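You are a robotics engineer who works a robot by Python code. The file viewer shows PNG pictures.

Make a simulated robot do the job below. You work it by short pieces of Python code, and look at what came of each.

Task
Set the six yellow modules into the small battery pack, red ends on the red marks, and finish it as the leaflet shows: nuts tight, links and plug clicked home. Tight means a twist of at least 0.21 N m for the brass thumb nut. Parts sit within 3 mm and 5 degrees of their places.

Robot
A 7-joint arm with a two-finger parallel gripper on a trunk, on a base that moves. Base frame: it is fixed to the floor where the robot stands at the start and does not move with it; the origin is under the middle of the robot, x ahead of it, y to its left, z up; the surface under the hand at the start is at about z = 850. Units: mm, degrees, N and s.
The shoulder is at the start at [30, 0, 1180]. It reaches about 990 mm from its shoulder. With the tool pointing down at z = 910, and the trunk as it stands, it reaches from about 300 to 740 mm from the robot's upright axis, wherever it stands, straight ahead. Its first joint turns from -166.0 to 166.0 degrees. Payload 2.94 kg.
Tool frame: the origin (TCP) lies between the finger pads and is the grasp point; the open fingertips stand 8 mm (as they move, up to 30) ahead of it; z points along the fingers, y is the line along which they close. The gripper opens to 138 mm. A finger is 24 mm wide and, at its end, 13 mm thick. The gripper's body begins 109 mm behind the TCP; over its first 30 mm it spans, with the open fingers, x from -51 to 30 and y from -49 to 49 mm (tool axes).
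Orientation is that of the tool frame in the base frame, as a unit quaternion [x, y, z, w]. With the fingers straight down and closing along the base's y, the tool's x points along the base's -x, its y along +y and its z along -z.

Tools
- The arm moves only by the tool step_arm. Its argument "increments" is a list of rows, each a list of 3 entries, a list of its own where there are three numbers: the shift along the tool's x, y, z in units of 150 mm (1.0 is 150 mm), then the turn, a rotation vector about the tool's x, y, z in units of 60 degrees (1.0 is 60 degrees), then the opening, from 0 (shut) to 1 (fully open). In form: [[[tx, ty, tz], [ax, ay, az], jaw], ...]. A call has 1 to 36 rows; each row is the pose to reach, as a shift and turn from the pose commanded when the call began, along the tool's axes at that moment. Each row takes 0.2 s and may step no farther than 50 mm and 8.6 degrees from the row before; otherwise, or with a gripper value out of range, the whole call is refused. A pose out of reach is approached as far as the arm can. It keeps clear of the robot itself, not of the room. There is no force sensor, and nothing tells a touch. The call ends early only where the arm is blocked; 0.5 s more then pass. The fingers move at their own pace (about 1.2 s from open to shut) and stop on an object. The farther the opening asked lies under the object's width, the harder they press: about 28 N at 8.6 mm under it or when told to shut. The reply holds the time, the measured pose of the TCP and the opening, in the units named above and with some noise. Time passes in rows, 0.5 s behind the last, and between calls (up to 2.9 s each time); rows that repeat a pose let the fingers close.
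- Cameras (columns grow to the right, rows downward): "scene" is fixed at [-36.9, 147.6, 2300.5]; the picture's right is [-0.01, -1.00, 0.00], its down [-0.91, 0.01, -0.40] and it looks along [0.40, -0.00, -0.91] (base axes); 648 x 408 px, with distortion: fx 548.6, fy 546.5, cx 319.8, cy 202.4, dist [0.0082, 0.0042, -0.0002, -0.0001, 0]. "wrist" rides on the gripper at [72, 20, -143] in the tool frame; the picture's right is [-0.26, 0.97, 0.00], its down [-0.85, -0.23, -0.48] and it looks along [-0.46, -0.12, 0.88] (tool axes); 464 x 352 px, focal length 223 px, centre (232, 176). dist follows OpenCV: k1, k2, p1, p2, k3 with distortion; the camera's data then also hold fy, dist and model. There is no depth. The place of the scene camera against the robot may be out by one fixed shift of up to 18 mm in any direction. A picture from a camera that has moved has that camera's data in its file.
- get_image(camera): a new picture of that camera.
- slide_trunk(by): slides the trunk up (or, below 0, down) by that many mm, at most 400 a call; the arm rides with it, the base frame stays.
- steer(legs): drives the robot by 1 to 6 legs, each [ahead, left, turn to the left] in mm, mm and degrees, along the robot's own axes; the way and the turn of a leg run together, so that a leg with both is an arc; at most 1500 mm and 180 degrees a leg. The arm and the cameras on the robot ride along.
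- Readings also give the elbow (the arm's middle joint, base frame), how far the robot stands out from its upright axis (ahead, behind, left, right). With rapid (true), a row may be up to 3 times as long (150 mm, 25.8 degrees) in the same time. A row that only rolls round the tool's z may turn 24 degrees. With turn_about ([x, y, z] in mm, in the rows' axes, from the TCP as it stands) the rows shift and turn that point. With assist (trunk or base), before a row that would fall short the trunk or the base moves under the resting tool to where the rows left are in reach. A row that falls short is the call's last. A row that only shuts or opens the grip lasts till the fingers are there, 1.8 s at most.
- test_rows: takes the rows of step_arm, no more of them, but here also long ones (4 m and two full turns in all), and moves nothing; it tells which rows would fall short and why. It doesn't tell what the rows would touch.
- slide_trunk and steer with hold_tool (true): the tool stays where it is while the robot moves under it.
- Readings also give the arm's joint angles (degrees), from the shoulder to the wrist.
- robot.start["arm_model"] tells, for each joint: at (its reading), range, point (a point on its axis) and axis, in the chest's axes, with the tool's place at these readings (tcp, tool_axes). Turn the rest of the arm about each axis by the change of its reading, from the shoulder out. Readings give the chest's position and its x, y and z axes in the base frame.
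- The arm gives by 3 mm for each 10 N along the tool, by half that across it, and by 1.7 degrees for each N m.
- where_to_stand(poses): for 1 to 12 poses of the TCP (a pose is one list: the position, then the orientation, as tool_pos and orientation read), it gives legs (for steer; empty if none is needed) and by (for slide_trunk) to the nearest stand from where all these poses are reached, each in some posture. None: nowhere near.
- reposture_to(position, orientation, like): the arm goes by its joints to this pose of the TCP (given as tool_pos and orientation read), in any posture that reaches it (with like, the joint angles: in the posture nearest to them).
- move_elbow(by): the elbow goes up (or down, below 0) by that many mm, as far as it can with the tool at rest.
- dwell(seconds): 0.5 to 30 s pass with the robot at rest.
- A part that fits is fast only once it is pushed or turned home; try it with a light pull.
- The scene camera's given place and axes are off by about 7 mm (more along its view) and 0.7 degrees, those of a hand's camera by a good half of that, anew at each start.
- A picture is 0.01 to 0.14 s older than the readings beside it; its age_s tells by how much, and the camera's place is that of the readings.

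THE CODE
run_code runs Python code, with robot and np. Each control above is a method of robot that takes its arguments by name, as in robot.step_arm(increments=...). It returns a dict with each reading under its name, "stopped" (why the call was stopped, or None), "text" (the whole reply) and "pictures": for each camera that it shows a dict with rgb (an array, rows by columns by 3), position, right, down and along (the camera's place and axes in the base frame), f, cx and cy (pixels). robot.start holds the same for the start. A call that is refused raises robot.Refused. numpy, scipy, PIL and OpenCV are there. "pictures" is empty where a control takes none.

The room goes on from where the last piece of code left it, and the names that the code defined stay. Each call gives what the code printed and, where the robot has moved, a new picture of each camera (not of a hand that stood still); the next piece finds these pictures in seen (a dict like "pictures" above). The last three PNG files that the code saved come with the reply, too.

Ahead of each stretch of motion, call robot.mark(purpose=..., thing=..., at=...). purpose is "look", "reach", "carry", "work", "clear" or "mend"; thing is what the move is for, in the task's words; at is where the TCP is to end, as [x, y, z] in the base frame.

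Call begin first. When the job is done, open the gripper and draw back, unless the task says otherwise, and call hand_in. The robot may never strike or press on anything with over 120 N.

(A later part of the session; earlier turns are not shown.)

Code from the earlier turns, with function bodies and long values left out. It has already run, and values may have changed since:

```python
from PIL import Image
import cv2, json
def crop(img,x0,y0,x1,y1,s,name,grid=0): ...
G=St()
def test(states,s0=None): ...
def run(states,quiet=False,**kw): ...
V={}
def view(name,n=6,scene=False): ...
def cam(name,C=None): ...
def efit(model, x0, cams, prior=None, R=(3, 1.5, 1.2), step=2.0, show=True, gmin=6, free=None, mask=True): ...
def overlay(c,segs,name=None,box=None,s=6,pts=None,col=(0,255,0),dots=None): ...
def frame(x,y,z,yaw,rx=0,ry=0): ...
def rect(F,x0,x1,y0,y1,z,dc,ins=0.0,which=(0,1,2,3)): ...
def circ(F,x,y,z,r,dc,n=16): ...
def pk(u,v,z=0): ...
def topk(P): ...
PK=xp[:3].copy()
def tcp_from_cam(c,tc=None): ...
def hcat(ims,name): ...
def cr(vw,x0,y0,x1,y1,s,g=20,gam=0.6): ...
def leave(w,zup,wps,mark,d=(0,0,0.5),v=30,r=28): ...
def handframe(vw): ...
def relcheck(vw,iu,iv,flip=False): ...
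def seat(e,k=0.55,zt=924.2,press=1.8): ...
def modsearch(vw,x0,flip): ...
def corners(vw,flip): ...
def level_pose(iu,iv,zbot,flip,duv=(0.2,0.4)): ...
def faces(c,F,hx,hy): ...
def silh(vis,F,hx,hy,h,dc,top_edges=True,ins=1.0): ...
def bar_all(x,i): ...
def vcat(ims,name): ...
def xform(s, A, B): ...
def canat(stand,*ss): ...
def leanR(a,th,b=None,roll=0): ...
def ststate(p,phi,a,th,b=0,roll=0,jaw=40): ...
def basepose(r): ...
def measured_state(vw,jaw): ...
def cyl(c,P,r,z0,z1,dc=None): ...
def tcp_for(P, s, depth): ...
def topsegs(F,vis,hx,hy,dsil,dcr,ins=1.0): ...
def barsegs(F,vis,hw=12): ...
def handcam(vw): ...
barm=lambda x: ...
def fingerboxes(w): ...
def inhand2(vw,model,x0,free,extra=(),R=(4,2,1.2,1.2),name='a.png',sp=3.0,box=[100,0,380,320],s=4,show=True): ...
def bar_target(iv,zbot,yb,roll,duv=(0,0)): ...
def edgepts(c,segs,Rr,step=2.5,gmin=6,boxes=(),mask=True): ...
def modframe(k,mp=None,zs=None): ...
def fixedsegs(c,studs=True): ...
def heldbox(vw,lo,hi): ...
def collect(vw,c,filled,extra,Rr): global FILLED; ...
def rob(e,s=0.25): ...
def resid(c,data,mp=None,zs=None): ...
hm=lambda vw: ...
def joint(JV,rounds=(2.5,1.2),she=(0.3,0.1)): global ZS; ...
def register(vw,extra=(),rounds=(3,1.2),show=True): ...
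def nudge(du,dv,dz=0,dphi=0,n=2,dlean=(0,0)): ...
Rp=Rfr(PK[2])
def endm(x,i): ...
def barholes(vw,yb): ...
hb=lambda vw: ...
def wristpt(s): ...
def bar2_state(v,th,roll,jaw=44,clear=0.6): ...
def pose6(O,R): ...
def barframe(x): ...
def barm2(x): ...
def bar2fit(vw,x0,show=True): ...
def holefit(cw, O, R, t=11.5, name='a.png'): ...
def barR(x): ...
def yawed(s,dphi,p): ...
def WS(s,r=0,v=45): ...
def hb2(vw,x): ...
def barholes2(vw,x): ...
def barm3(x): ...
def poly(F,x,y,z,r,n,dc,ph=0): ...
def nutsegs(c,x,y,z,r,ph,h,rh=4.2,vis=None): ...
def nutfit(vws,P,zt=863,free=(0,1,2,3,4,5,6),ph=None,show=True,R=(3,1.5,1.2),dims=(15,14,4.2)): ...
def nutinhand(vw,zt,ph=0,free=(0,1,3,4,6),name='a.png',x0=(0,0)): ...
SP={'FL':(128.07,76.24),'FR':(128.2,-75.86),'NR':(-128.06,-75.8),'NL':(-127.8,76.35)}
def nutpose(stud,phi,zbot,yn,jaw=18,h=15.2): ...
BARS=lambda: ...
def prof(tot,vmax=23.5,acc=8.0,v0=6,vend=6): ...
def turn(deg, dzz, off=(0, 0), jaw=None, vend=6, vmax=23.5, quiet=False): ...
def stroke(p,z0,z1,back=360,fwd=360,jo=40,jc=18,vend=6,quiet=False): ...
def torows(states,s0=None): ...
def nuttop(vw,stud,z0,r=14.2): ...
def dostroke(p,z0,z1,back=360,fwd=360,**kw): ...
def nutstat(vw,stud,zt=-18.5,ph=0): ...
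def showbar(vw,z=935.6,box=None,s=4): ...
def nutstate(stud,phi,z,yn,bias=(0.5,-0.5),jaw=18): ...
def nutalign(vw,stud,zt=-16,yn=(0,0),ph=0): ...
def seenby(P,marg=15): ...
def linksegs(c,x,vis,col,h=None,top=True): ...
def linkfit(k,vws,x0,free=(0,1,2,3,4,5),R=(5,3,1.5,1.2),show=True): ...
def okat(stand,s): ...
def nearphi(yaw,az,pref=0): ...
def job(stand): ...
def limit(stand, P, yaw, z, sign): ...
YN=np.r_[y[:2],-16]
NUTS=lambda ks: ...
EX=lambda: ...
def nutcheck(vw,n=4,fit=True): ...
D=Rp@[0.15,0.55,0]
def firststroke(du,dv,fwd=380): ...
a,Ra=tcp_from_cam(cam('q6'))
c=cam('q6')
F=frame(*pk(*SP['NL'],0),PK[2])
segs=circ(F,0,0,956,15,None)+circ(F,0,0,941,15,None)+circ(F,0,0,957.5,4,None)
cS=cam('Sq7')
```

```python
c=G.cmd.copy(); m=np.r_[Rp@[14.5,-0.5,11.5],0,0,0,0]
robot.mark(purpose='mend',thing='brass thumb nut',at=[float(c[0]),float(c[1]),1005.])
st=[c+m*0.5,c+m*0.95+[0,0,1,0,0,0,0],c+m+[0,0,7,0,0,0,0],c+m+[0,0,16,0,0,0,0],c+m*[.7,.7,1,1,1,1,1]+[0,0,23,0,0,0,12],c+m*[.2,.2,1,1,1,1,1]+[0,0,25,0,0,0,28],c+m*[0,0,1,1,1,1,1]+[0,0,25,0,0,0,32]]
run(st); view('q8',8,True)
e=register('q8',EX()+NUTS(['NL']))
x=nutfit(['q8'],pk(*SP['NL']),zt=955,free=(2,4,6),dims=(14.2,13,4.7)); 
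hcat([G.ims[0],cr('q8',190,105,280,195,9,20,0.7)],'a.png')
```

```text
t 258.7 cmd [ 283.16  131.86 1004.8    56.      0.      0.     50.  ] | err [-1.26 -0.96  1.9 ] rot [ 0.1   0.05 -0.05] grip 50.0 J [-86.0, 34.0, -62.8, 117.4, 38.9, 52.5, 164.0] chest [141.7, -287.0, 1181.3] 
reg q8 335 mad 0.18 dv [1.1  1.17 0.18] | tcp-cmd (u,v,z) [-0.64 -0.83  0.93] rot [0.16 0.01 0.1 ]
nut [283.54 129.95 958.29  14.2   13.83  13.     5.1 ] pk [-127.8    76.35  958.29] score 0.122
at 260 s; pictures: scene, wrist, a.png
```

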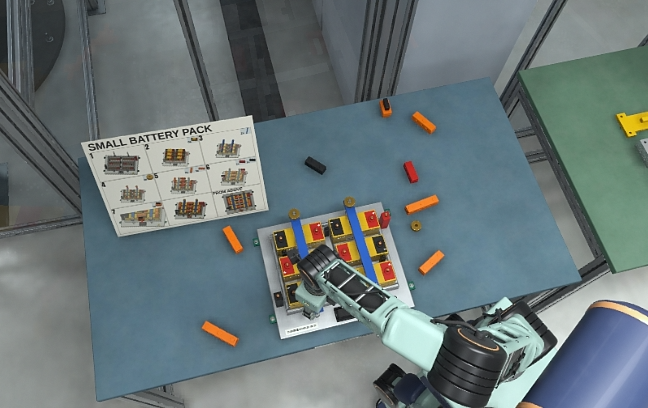

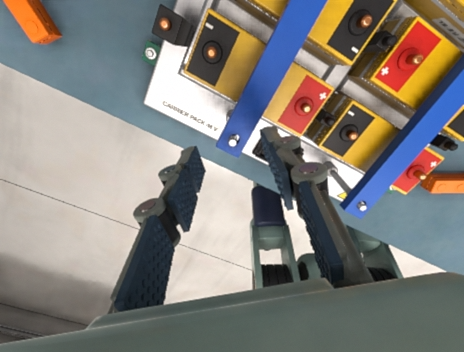

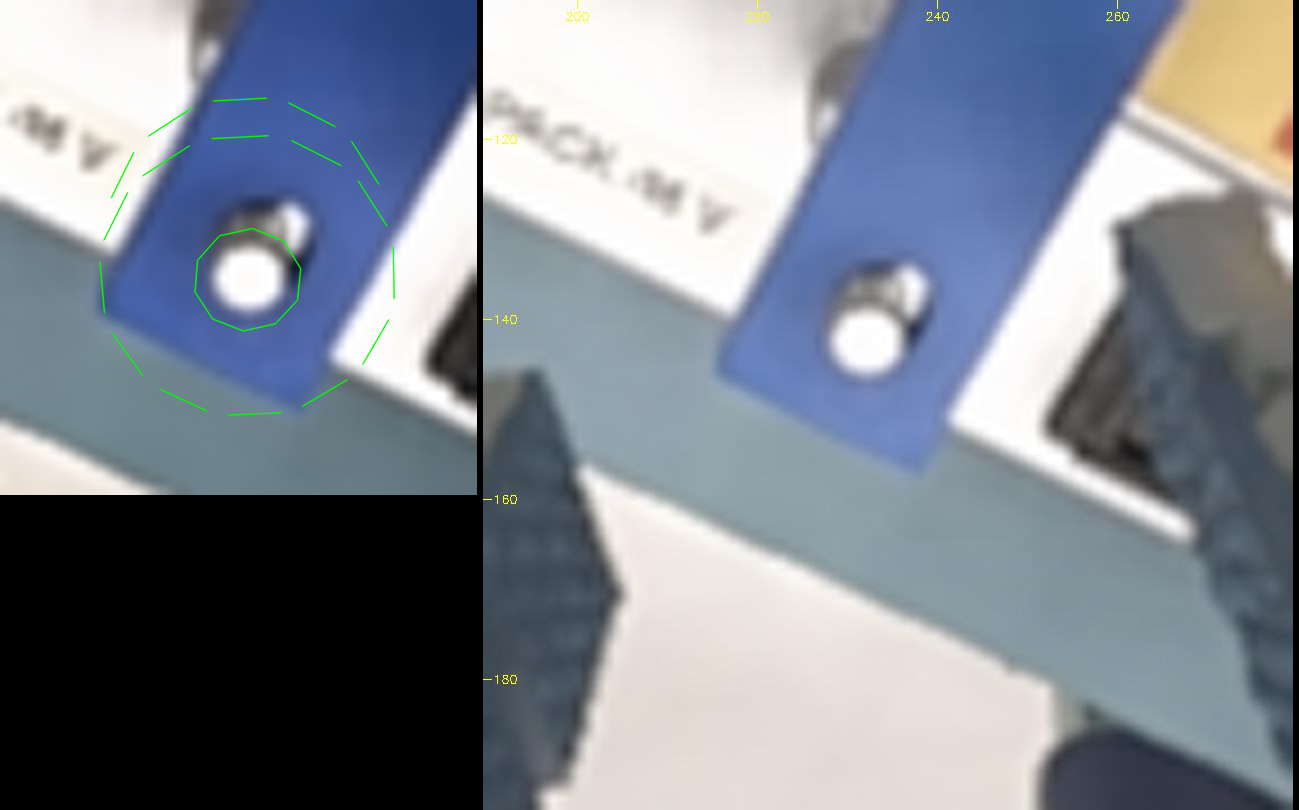

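```python
A=np.asarray(V['Sq3']['rgb'],float); B=np.asarray(V['Sq8']['rgb'],float)
crop(B,60,60,648,408,3,'a.png',50)
F=frame(*pk(0,0,0),PK[2]); ims=[]
for vw in('q4','q5','q8','p9','p13','p8'):
    segs=[]
    for v0 in(76.3,-75.8): segs+=rect(F,-140,140,v0-12,v0+12,935.6,None)
    for k in('NL','NR'): segs+=circ(F,*SP[k],957.5,4,None)
    ims.append(overlay(cam(vw),segs,box=[0,0,464,300],s=2))
vcat([np.hstack(ims[:2]),np.hstack(ims[2:4]),np.hstack(ims[4:])],'b.png')
```

```text
at 260 s; pictures: a.png, b.png
```

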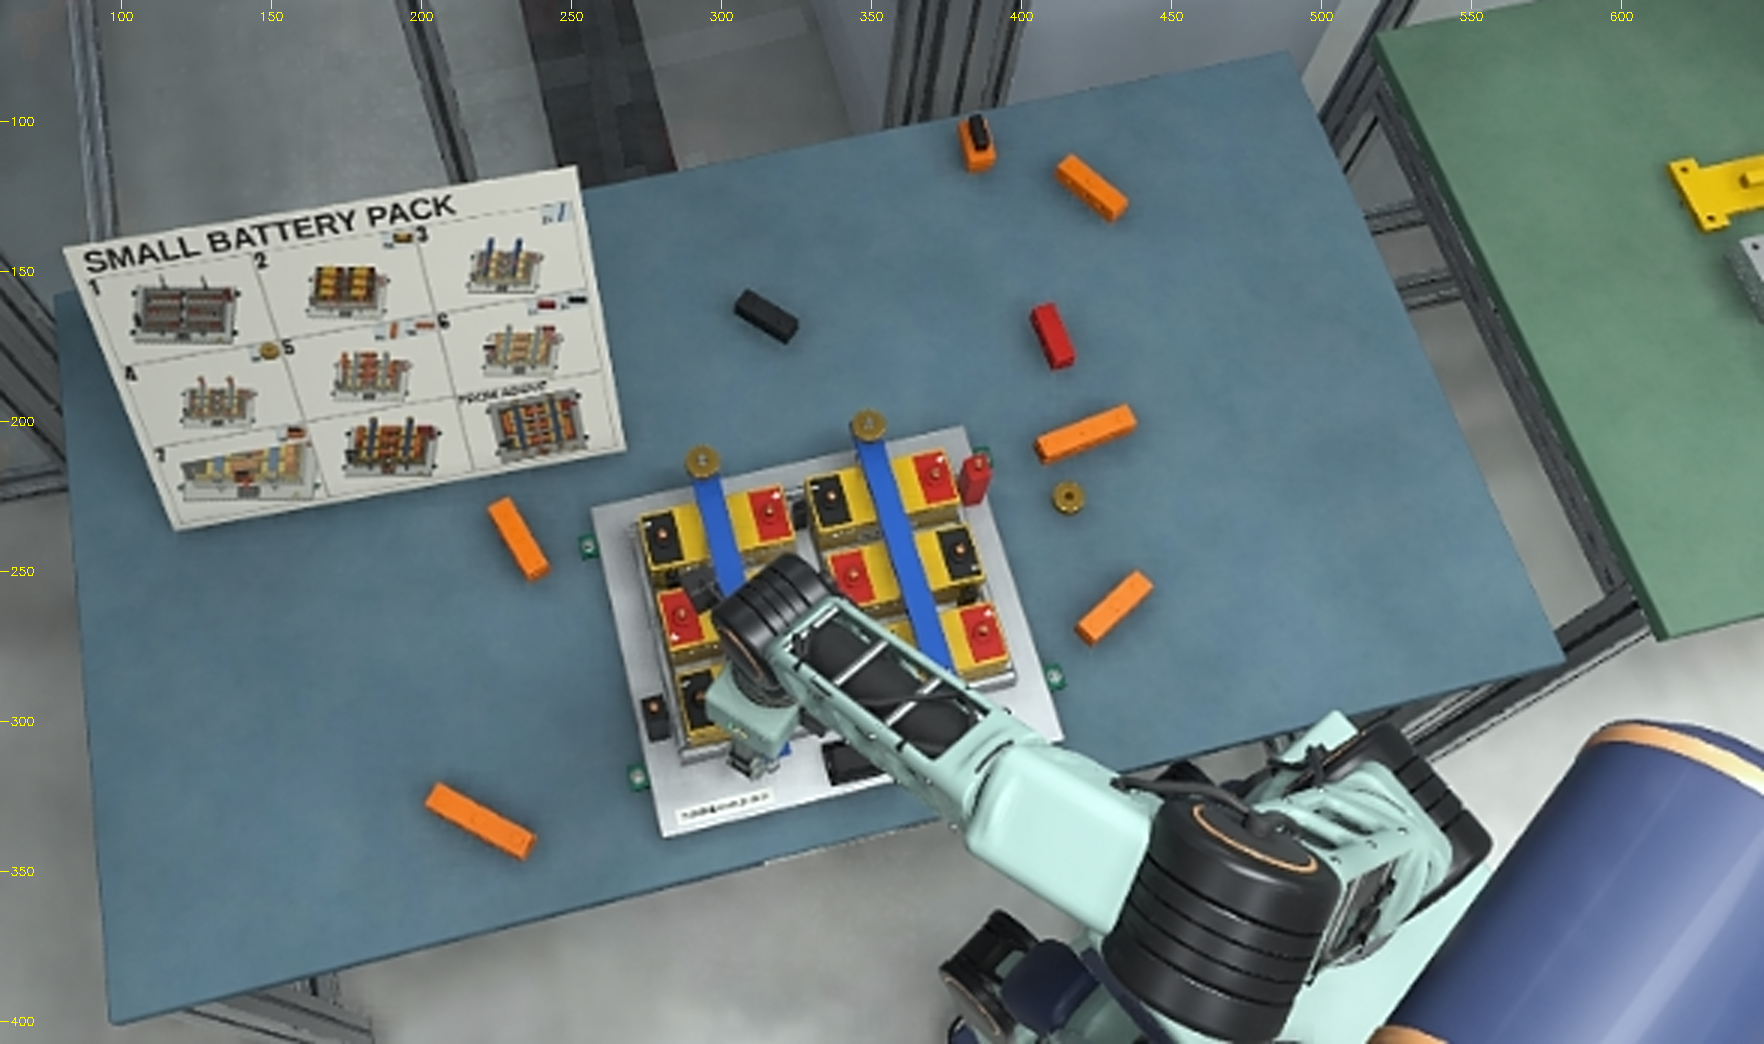

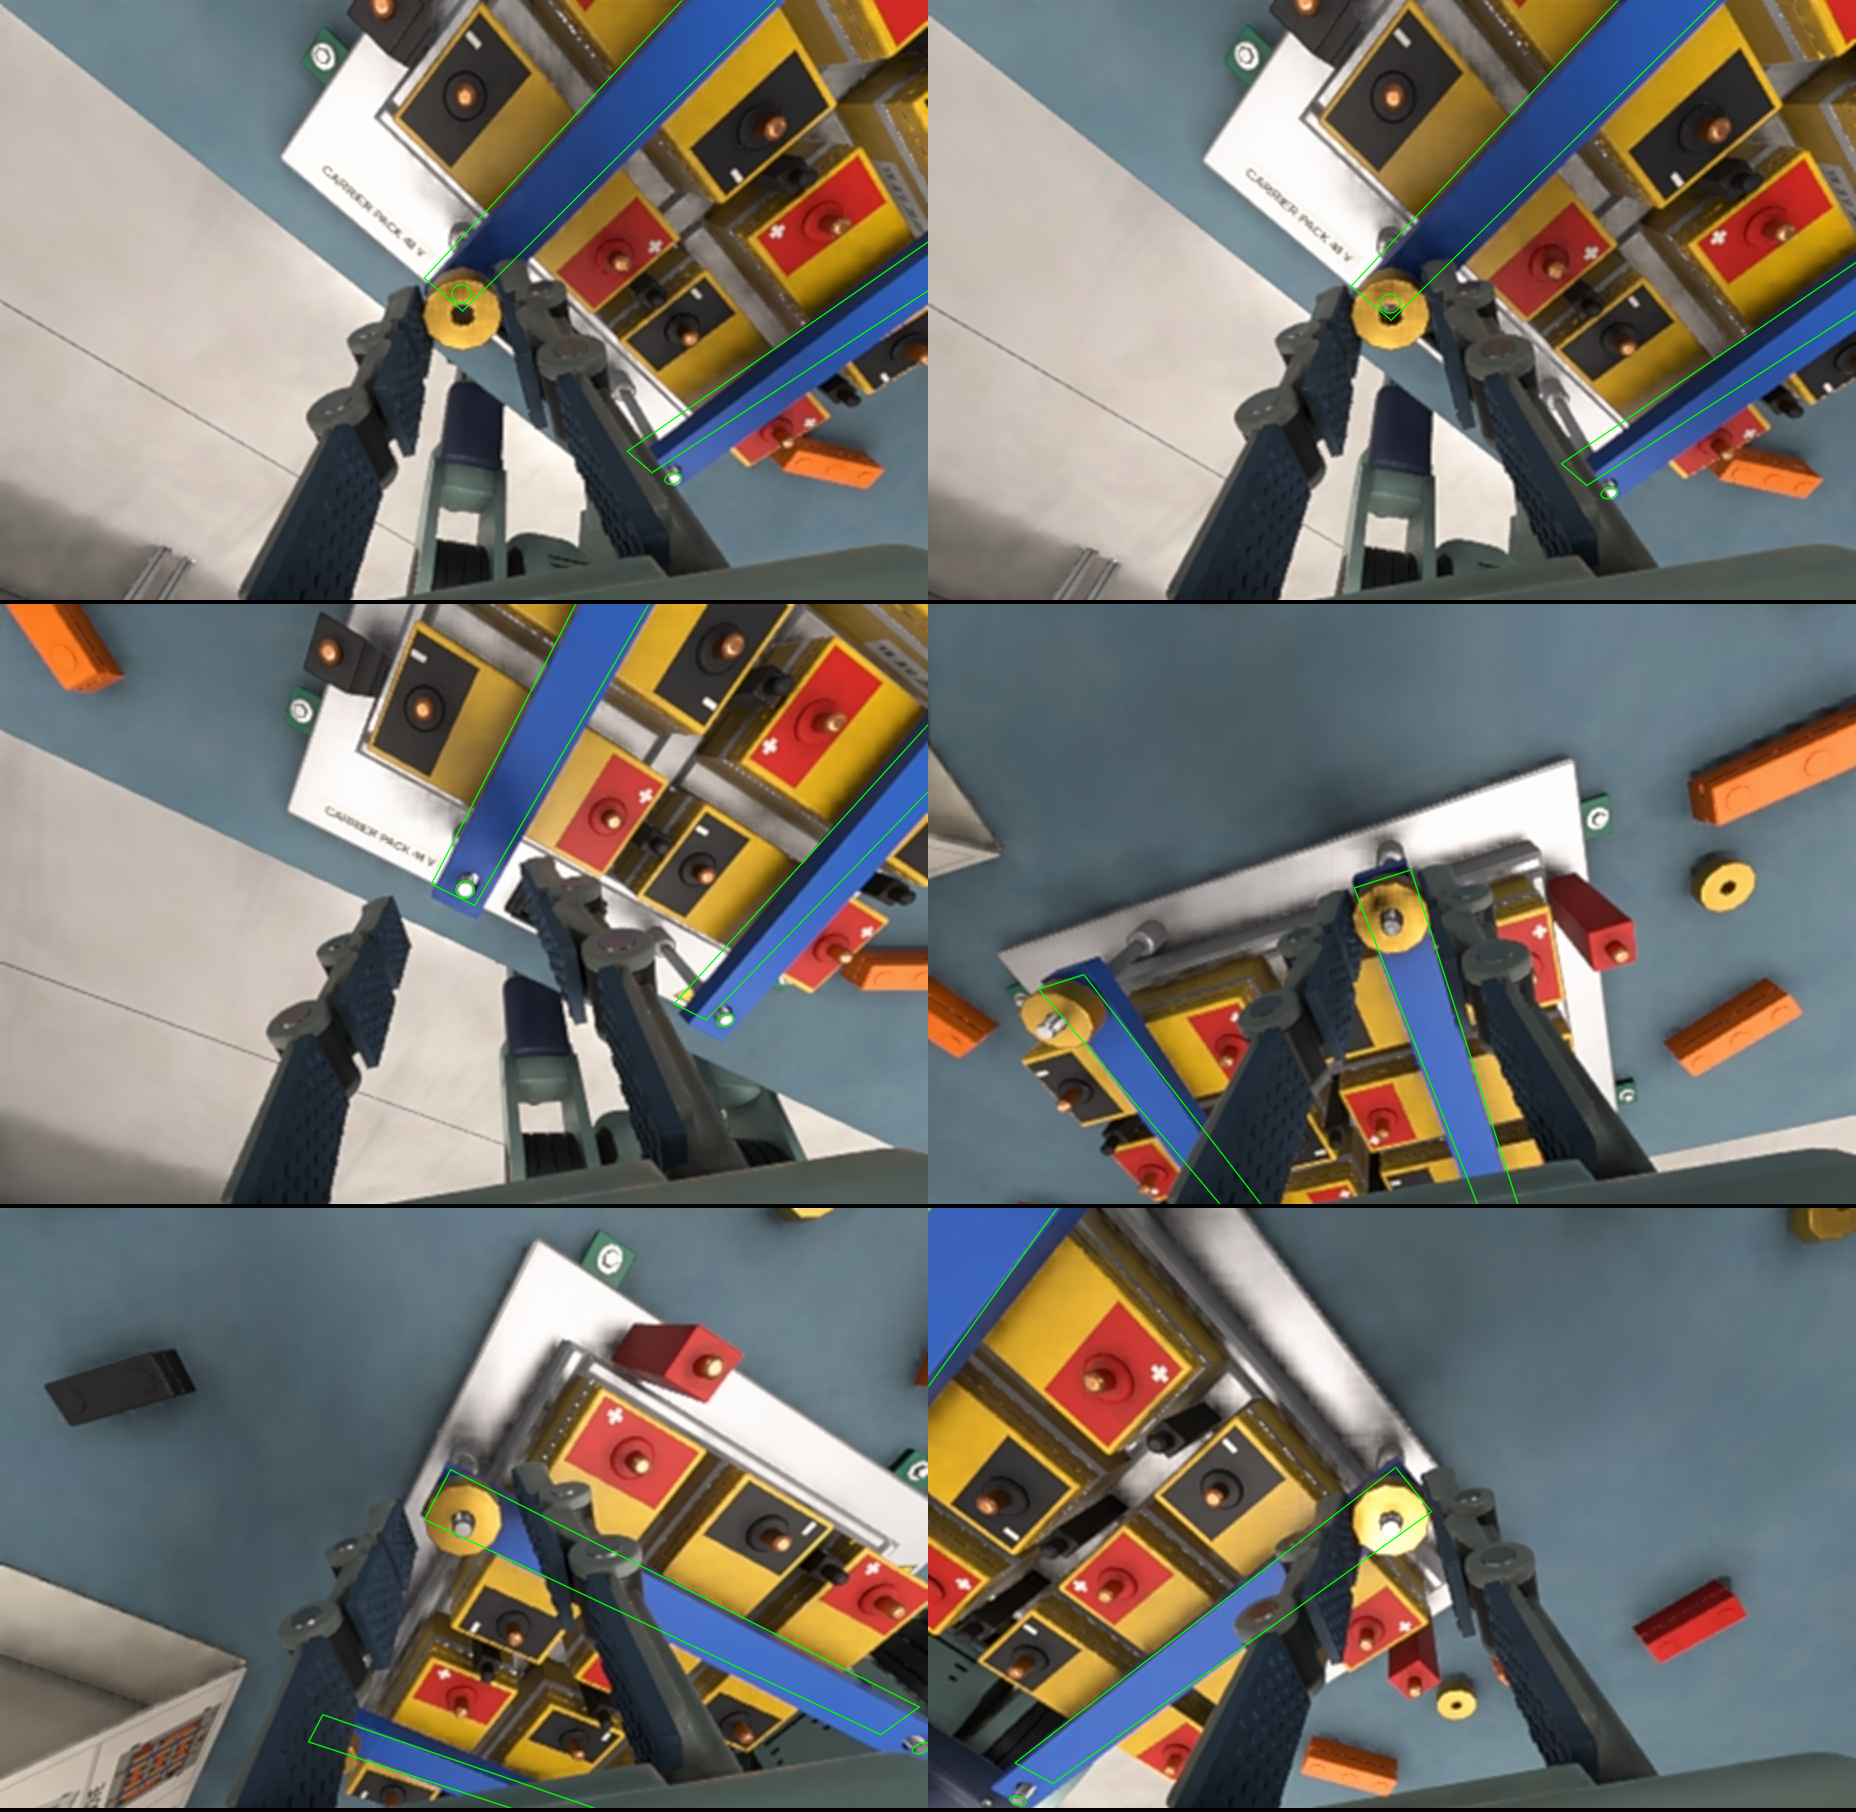

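```python
view('q9',10,True)
def diffim(a,b,g=6):
    a=np.asarray(a,float); b=np.asarray(b,float); b=b*np.median((a+1)/(b+1),axis=(0,1)); return np.clip(128+g*(b-a),0,255)
d1=diffim(V['Sq3']['rgb'],V['Sq9']['rgb'],4); crop(d1,0,0,648,408,3,'a.png',50)
d2=diffim(V['q9']['rgb'],V['q8']['rgb'],14); d3=diffim(V['Sq9']['rgb'],V['Sq8']['rgb'],14)
hcat([cv2.resize(d2.astype('uint8'),None,fx=1.7,fy=1.7),cv2.resize(d3.astype('uint8'),None,fx=1.7,fy=1.7)],'b.png')
crop(V['q9']['rgb'],0,0,464,352,3.5,'c.png',50) if False else Image.fromarray(cr('q9',0,0,464,352,4,50,0.8)).save('c.png')
print(G.last['t'])
```

```text
258.7
at 260 s; pictures: a.png, b.png, c.png
```

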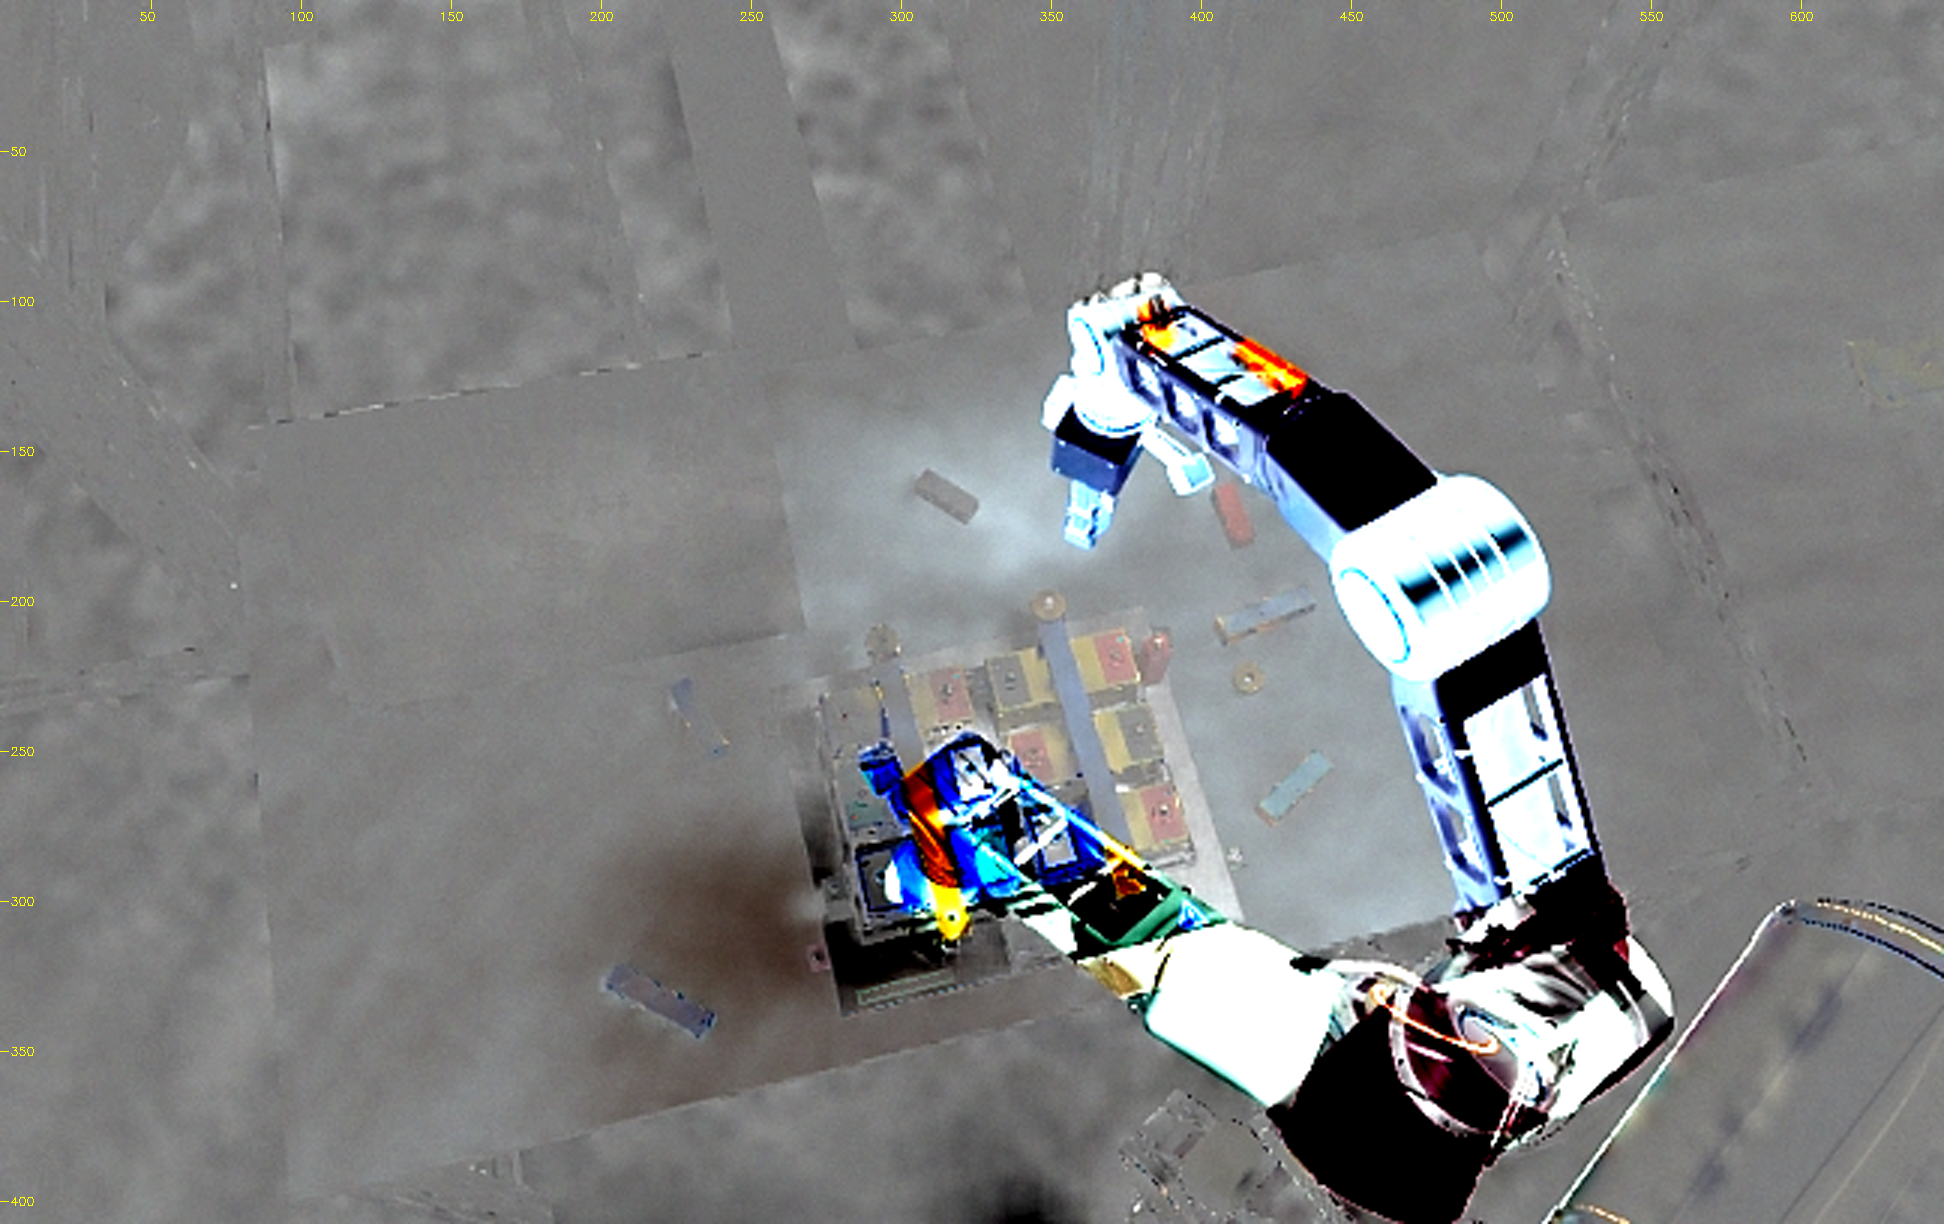

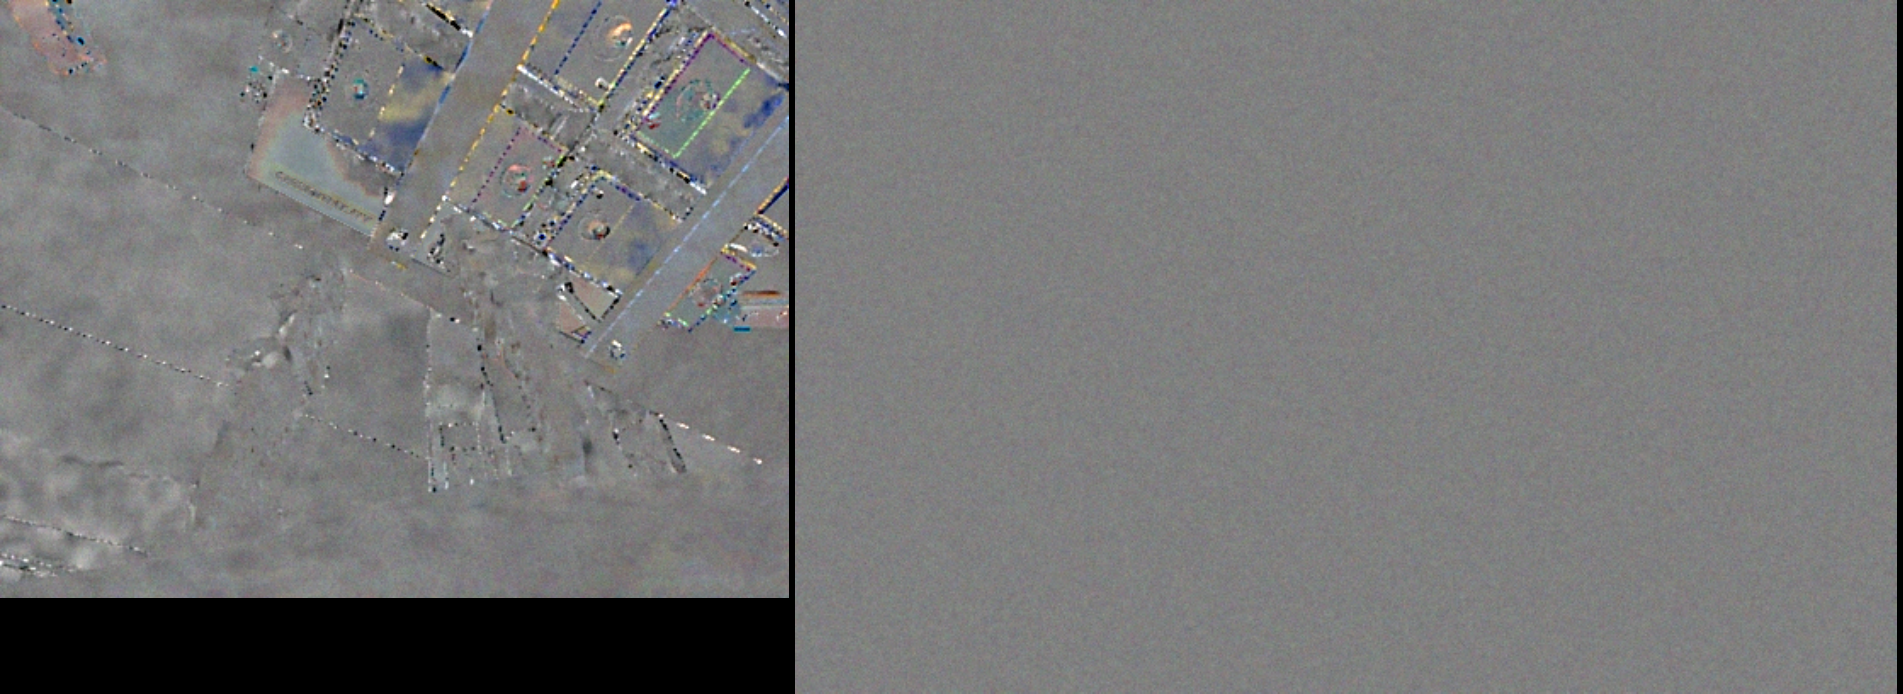

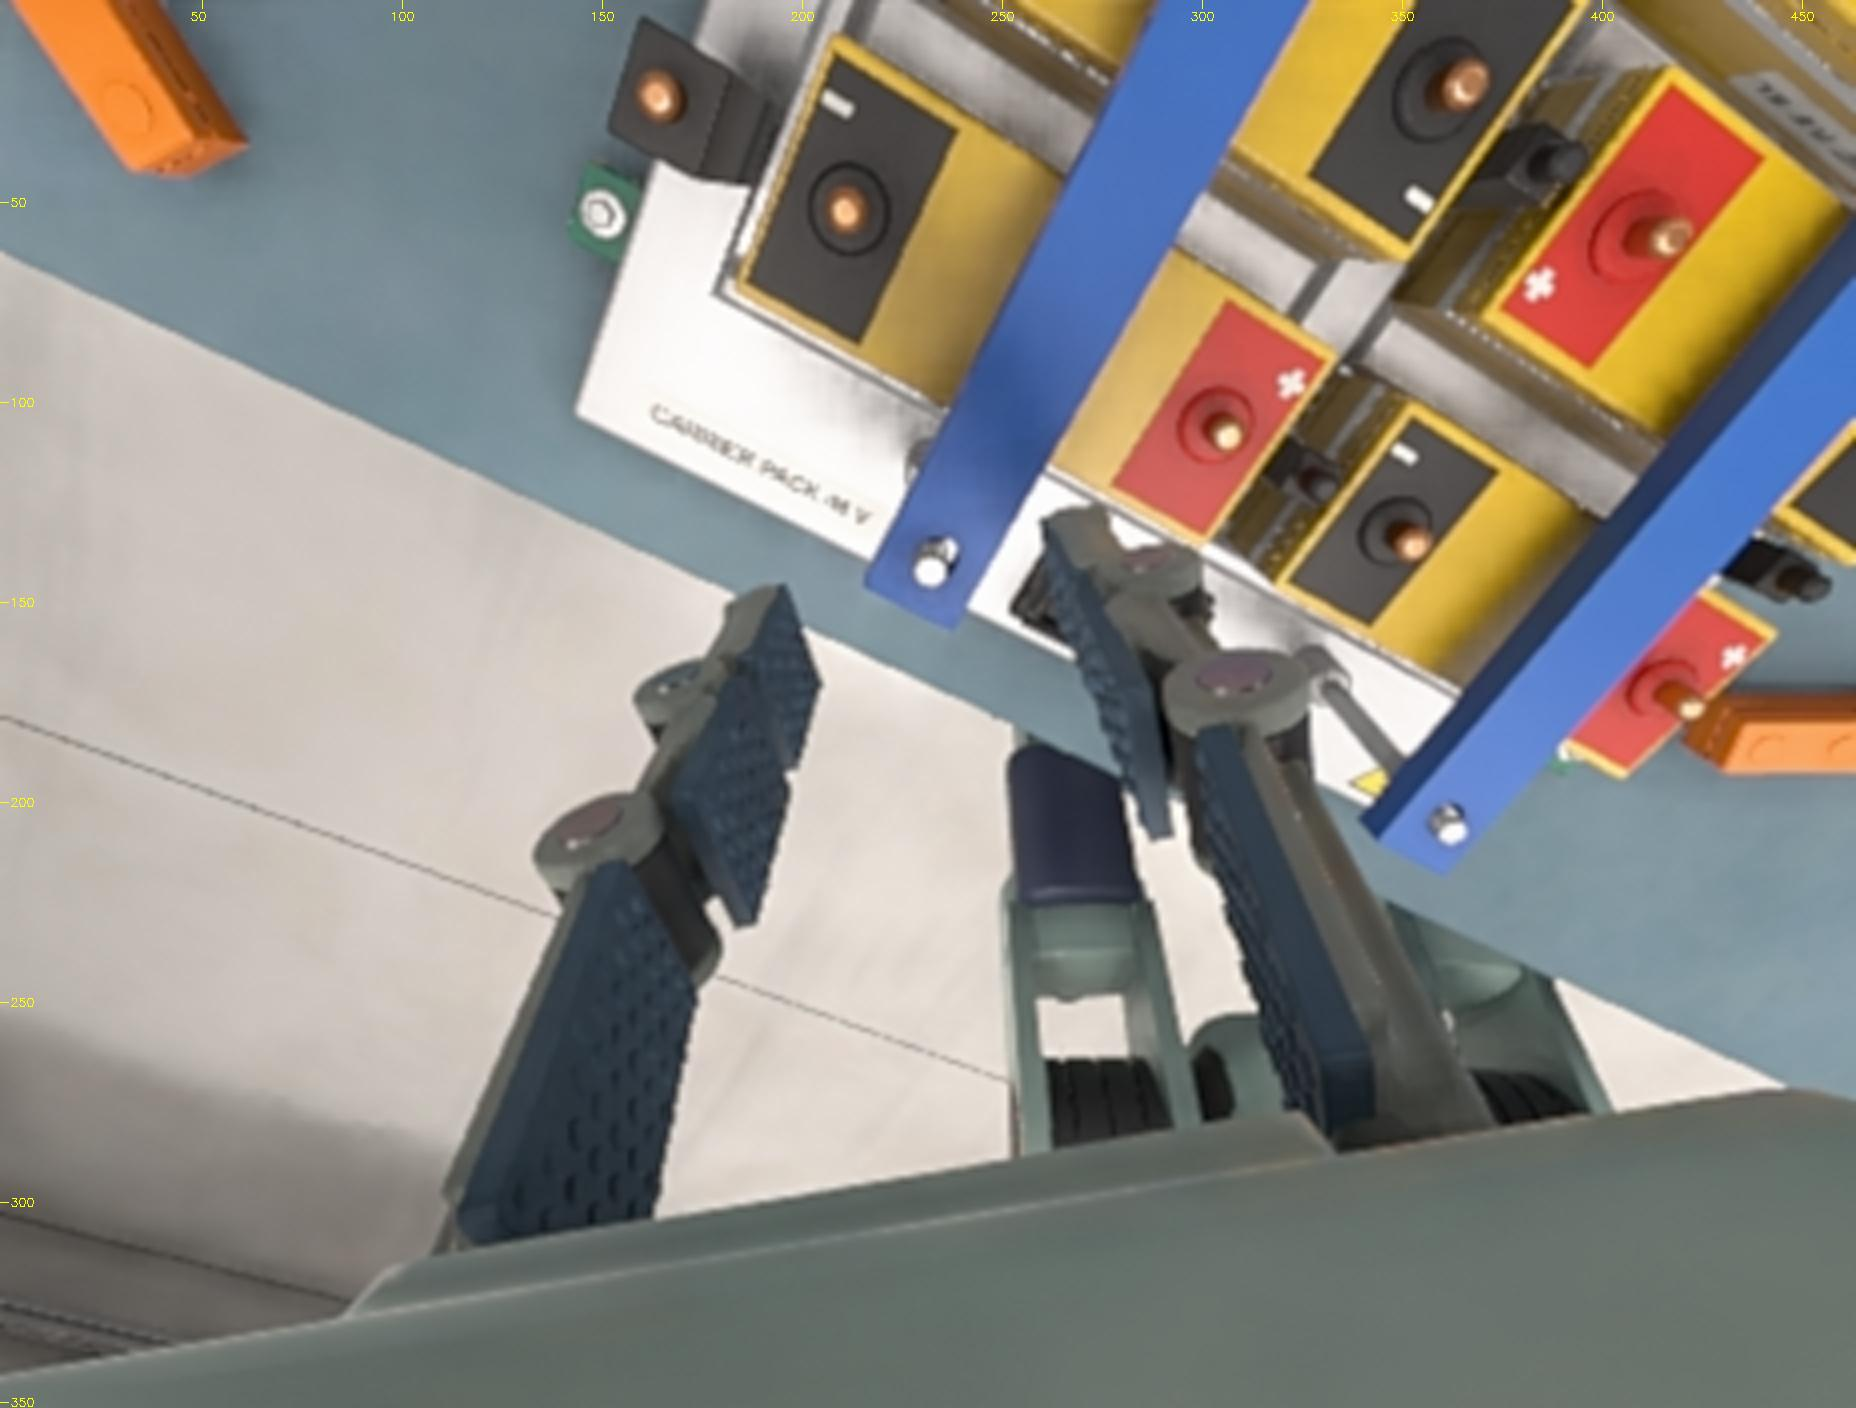

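```python
print(G.last['pictures'].keys(), G.last['text'][-300:])
for k,p in G.last['pictures'].items(): print(k,{a:b for a,b in p.items() if a!='rgb'})
if 'scene' in G.last['pictures']:
    d=diffim(V['Sq9']['rgb'],G.last['pictures']['scene']['rgb'],4); crop(d,0,0,648,408,3,'a.png',50)
if 'wrist' in G.last['pictures']:
    d=diffim(V['q9']['rgb'],G.last['pictures']['wrist']['rgb'],4); crop(d,0,0,464,352,3,'b.png',50)
d=diffim(V['Sq7']['rgb'],V['Sq9']['rgb'],5); crop(d,0,0,648,408,3,'c.png',50)
```

```text
dict_keys([])  turn about the tool's z of: [30.0, -360.0]
trunk travel left (down, up): [-400.0, 53.0]
robot x, y, heading: [144.4, -285.5, 38.5]
stands out: [466.0, 283.0, 297.0, 283.0]
chest position: [141.7, -287.0, 1181.3]
chest axes: [[0.7853, 0.6191, 0.0], [-0.6191, 0.7853, -0.0002], [-0.0002, 0.0002, 1.0]]
at 260 s; pictures: c.png
```

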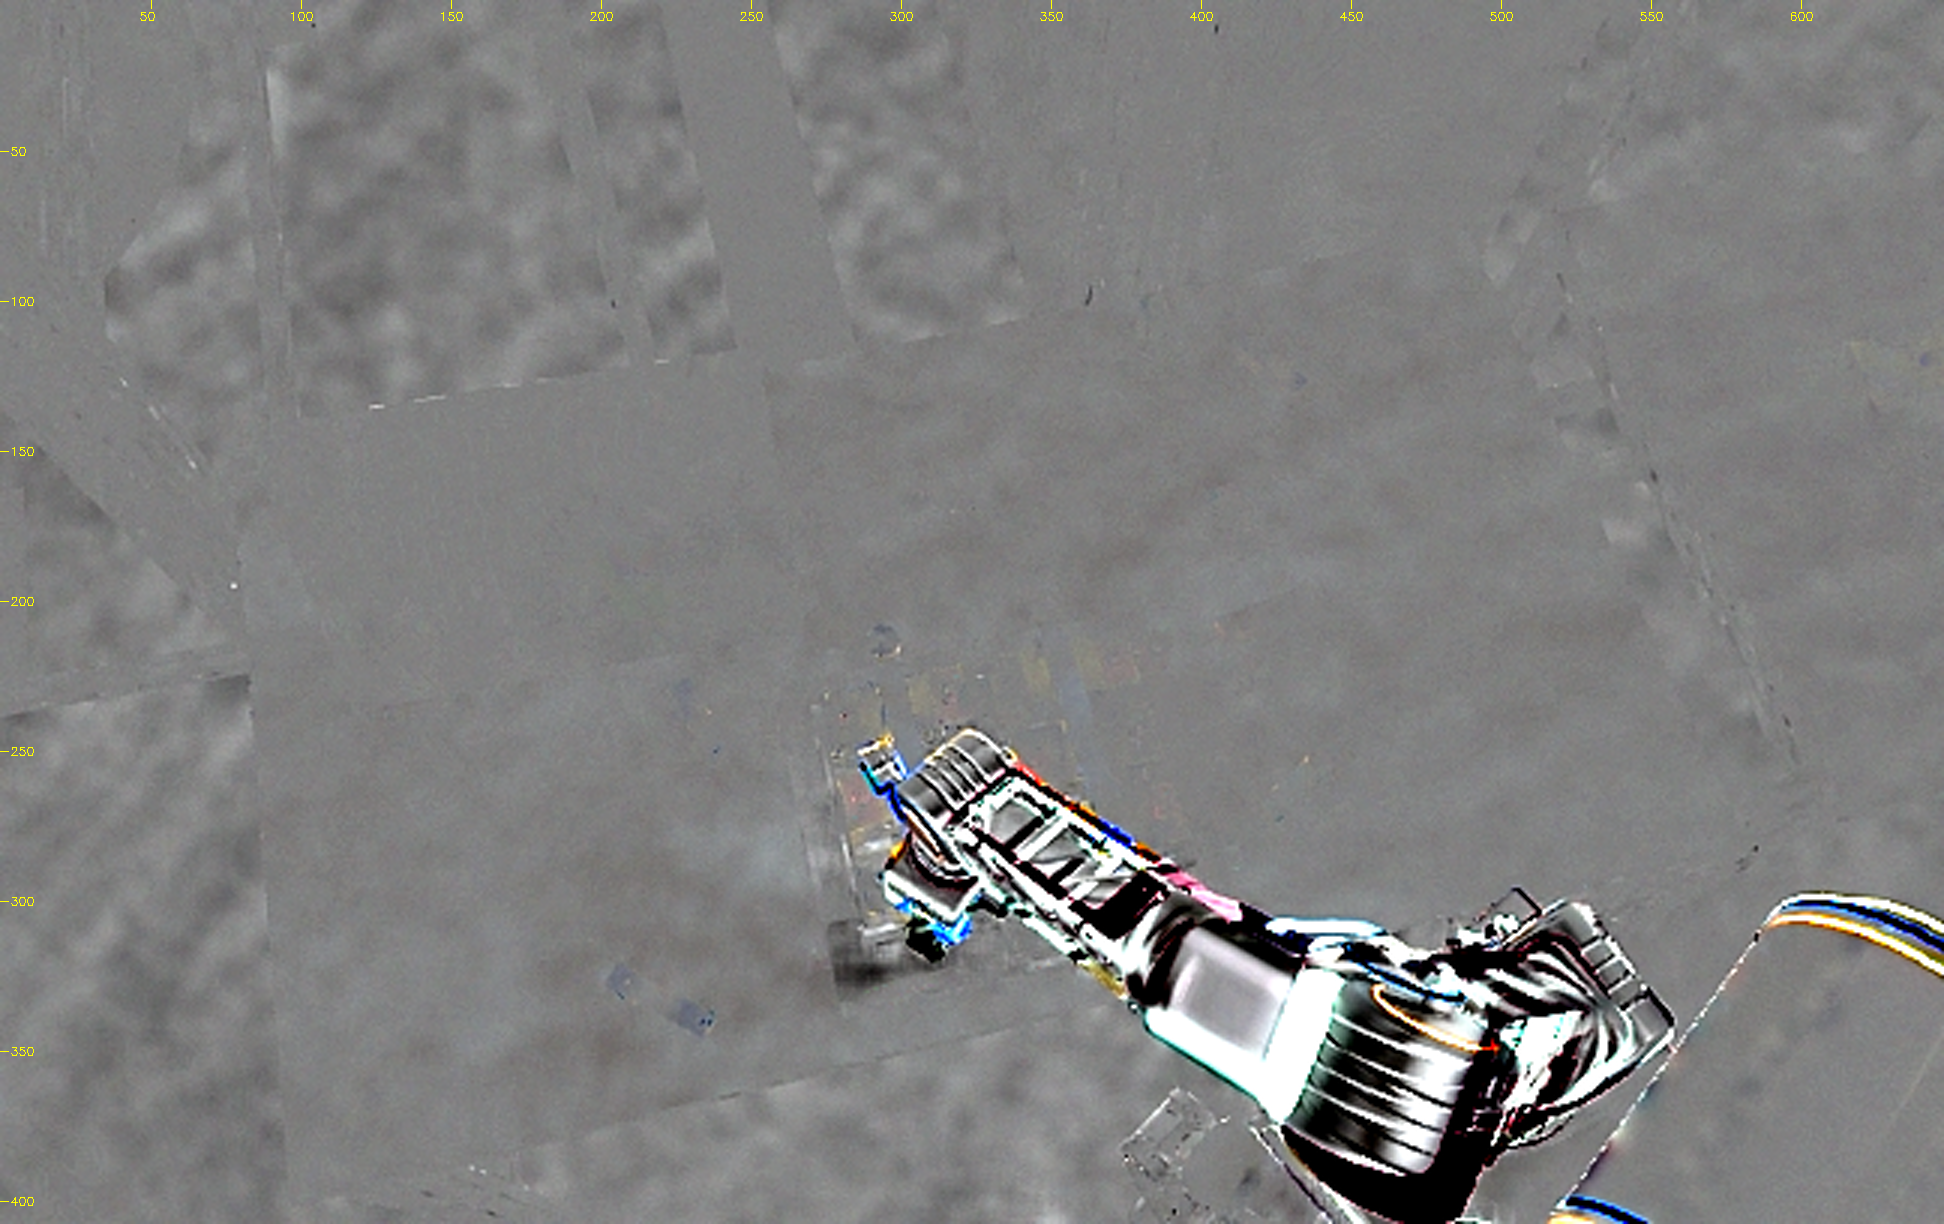

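```python
def barmodel(c,x,v0):
    # x: height of the top at u=-128, sideways shift near, sideways shift far, half width, height of top at u=105
    zt=lambda u:x[4]+(x[0]-x[4])*(105-u)/233; vv=lambda u:v0+x[2]+(x[1]-x[2])*(128-u)/256
    e=topk(c['position']); out=[]; B=np.array([-1,-.4,1.])
    for sg in(-1,1):
        vis=(e[1]-v0)*sg>x[3]; 
        P=lambda u,dzz:pk(u,vv(u)+sg*x[3],zt(u)+dzz)
        for u0,u1 in((-138,-60),(-60,20),(20,105)):
            a,b=(u0,u1) if sg<0 else (u1,u0)
            out.append((P(a,-11.3*vis),P(b,-11.3*vis),B))
            if vis: out.append((P(a,0),P(b,0),np.array([1,1,1.])))
    return out
def barfit(vw,v0,z0,free=(0,1,2),R=(5,3,1.5,1.2),extra=()):
    c=cam(vw); x0=np.array([z0,0,0,12,935.6])
    x=efit(lambda x,i:barmodel(c,x,v0),x0,[c],R=R,free=free,prior=lambda x:(x[1:3])/0.4,show=False); G.im=overlay(c,barmodel(c,x,v0),box=[0,0,464,300],s=2,dots=G.D[0][:,2:4]); return x
ims=[]
for vw in('q4','q5','q6','q8'):
    print(vw,'left',barfit(vw,76.3,945)); a=G.im; print('   right',barfit(vw,-75.8,947)); ims.append(a)
vcat([np.hstack(ims[:2]),np.hstack(ims[2:])],'a.png')
for vw in('n10','n16','n17','p2','p7','p9','p13','q3'): print(vw,'left',barfit(vw,76.3,940),'right',barfit(vw,-75.8,940))
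hcat([cr(v,300,295,335,325,16,10,0.7) for v in('Sq3','Sq7','Sq9')],'b.png')
```

```text
q4 left [946.4   -2.25  -0.26  12.   935.6 ]
   right [953.72   0.02   1.2   12.   935.6 ]
q5 left [947.41  -2.01  -0.23  12.   935.6 ]
   right [953.63   0.13   0.8   12.   935.6 ]
q6 left [942.39  -2.23  -1.    12.   935.6 ]
   right [952.98  -0.2    0.72  12.   935.6 ]
q8 left [942.09  -2.63  -0.34  12.   935.6 ]
   right [953.06  -0.34   1.01  12.   935.6 ]
n10 left [930.04  -1.34  -0.82  12.   935.6 ] right [935.14  -0.22   0.54  12.   935.6 ]
n16 left [933.99   0.59  -0.56  12.   935.6 ] right [620.83  -0.    -0.    12.   935.6 ]
n17 left [944.45  -1.01  -0.64  12.   935.6 ] right [934.28  -0.42  -0.05  12.   935.6 ]
p2 left [948.61  -0.     0.01  12.   935.6 ] right [960.21   0.02   0.23  12.   935.6 ]
p7 left [948.31   0.     0.    12.   935.6 ] right [948.06   0.05   0.5   12.   935.6 ]
p9 left [947.9   -0.04  -0.64  12.   935.6 ] right [963.23   0.08   0.8   12.   935.6 ]
p13 left [948.29  -0.01  -0.45  12.   935.6 ] right [957.62   0.14   0.46  12.   935.6 ]
q3 left [950.42  -0.01  -0.67  12.   935.6 ] right [955.01   0.44   0.77  12.   935.6 ]
at 260 s; pictures: a.png, b.png
```

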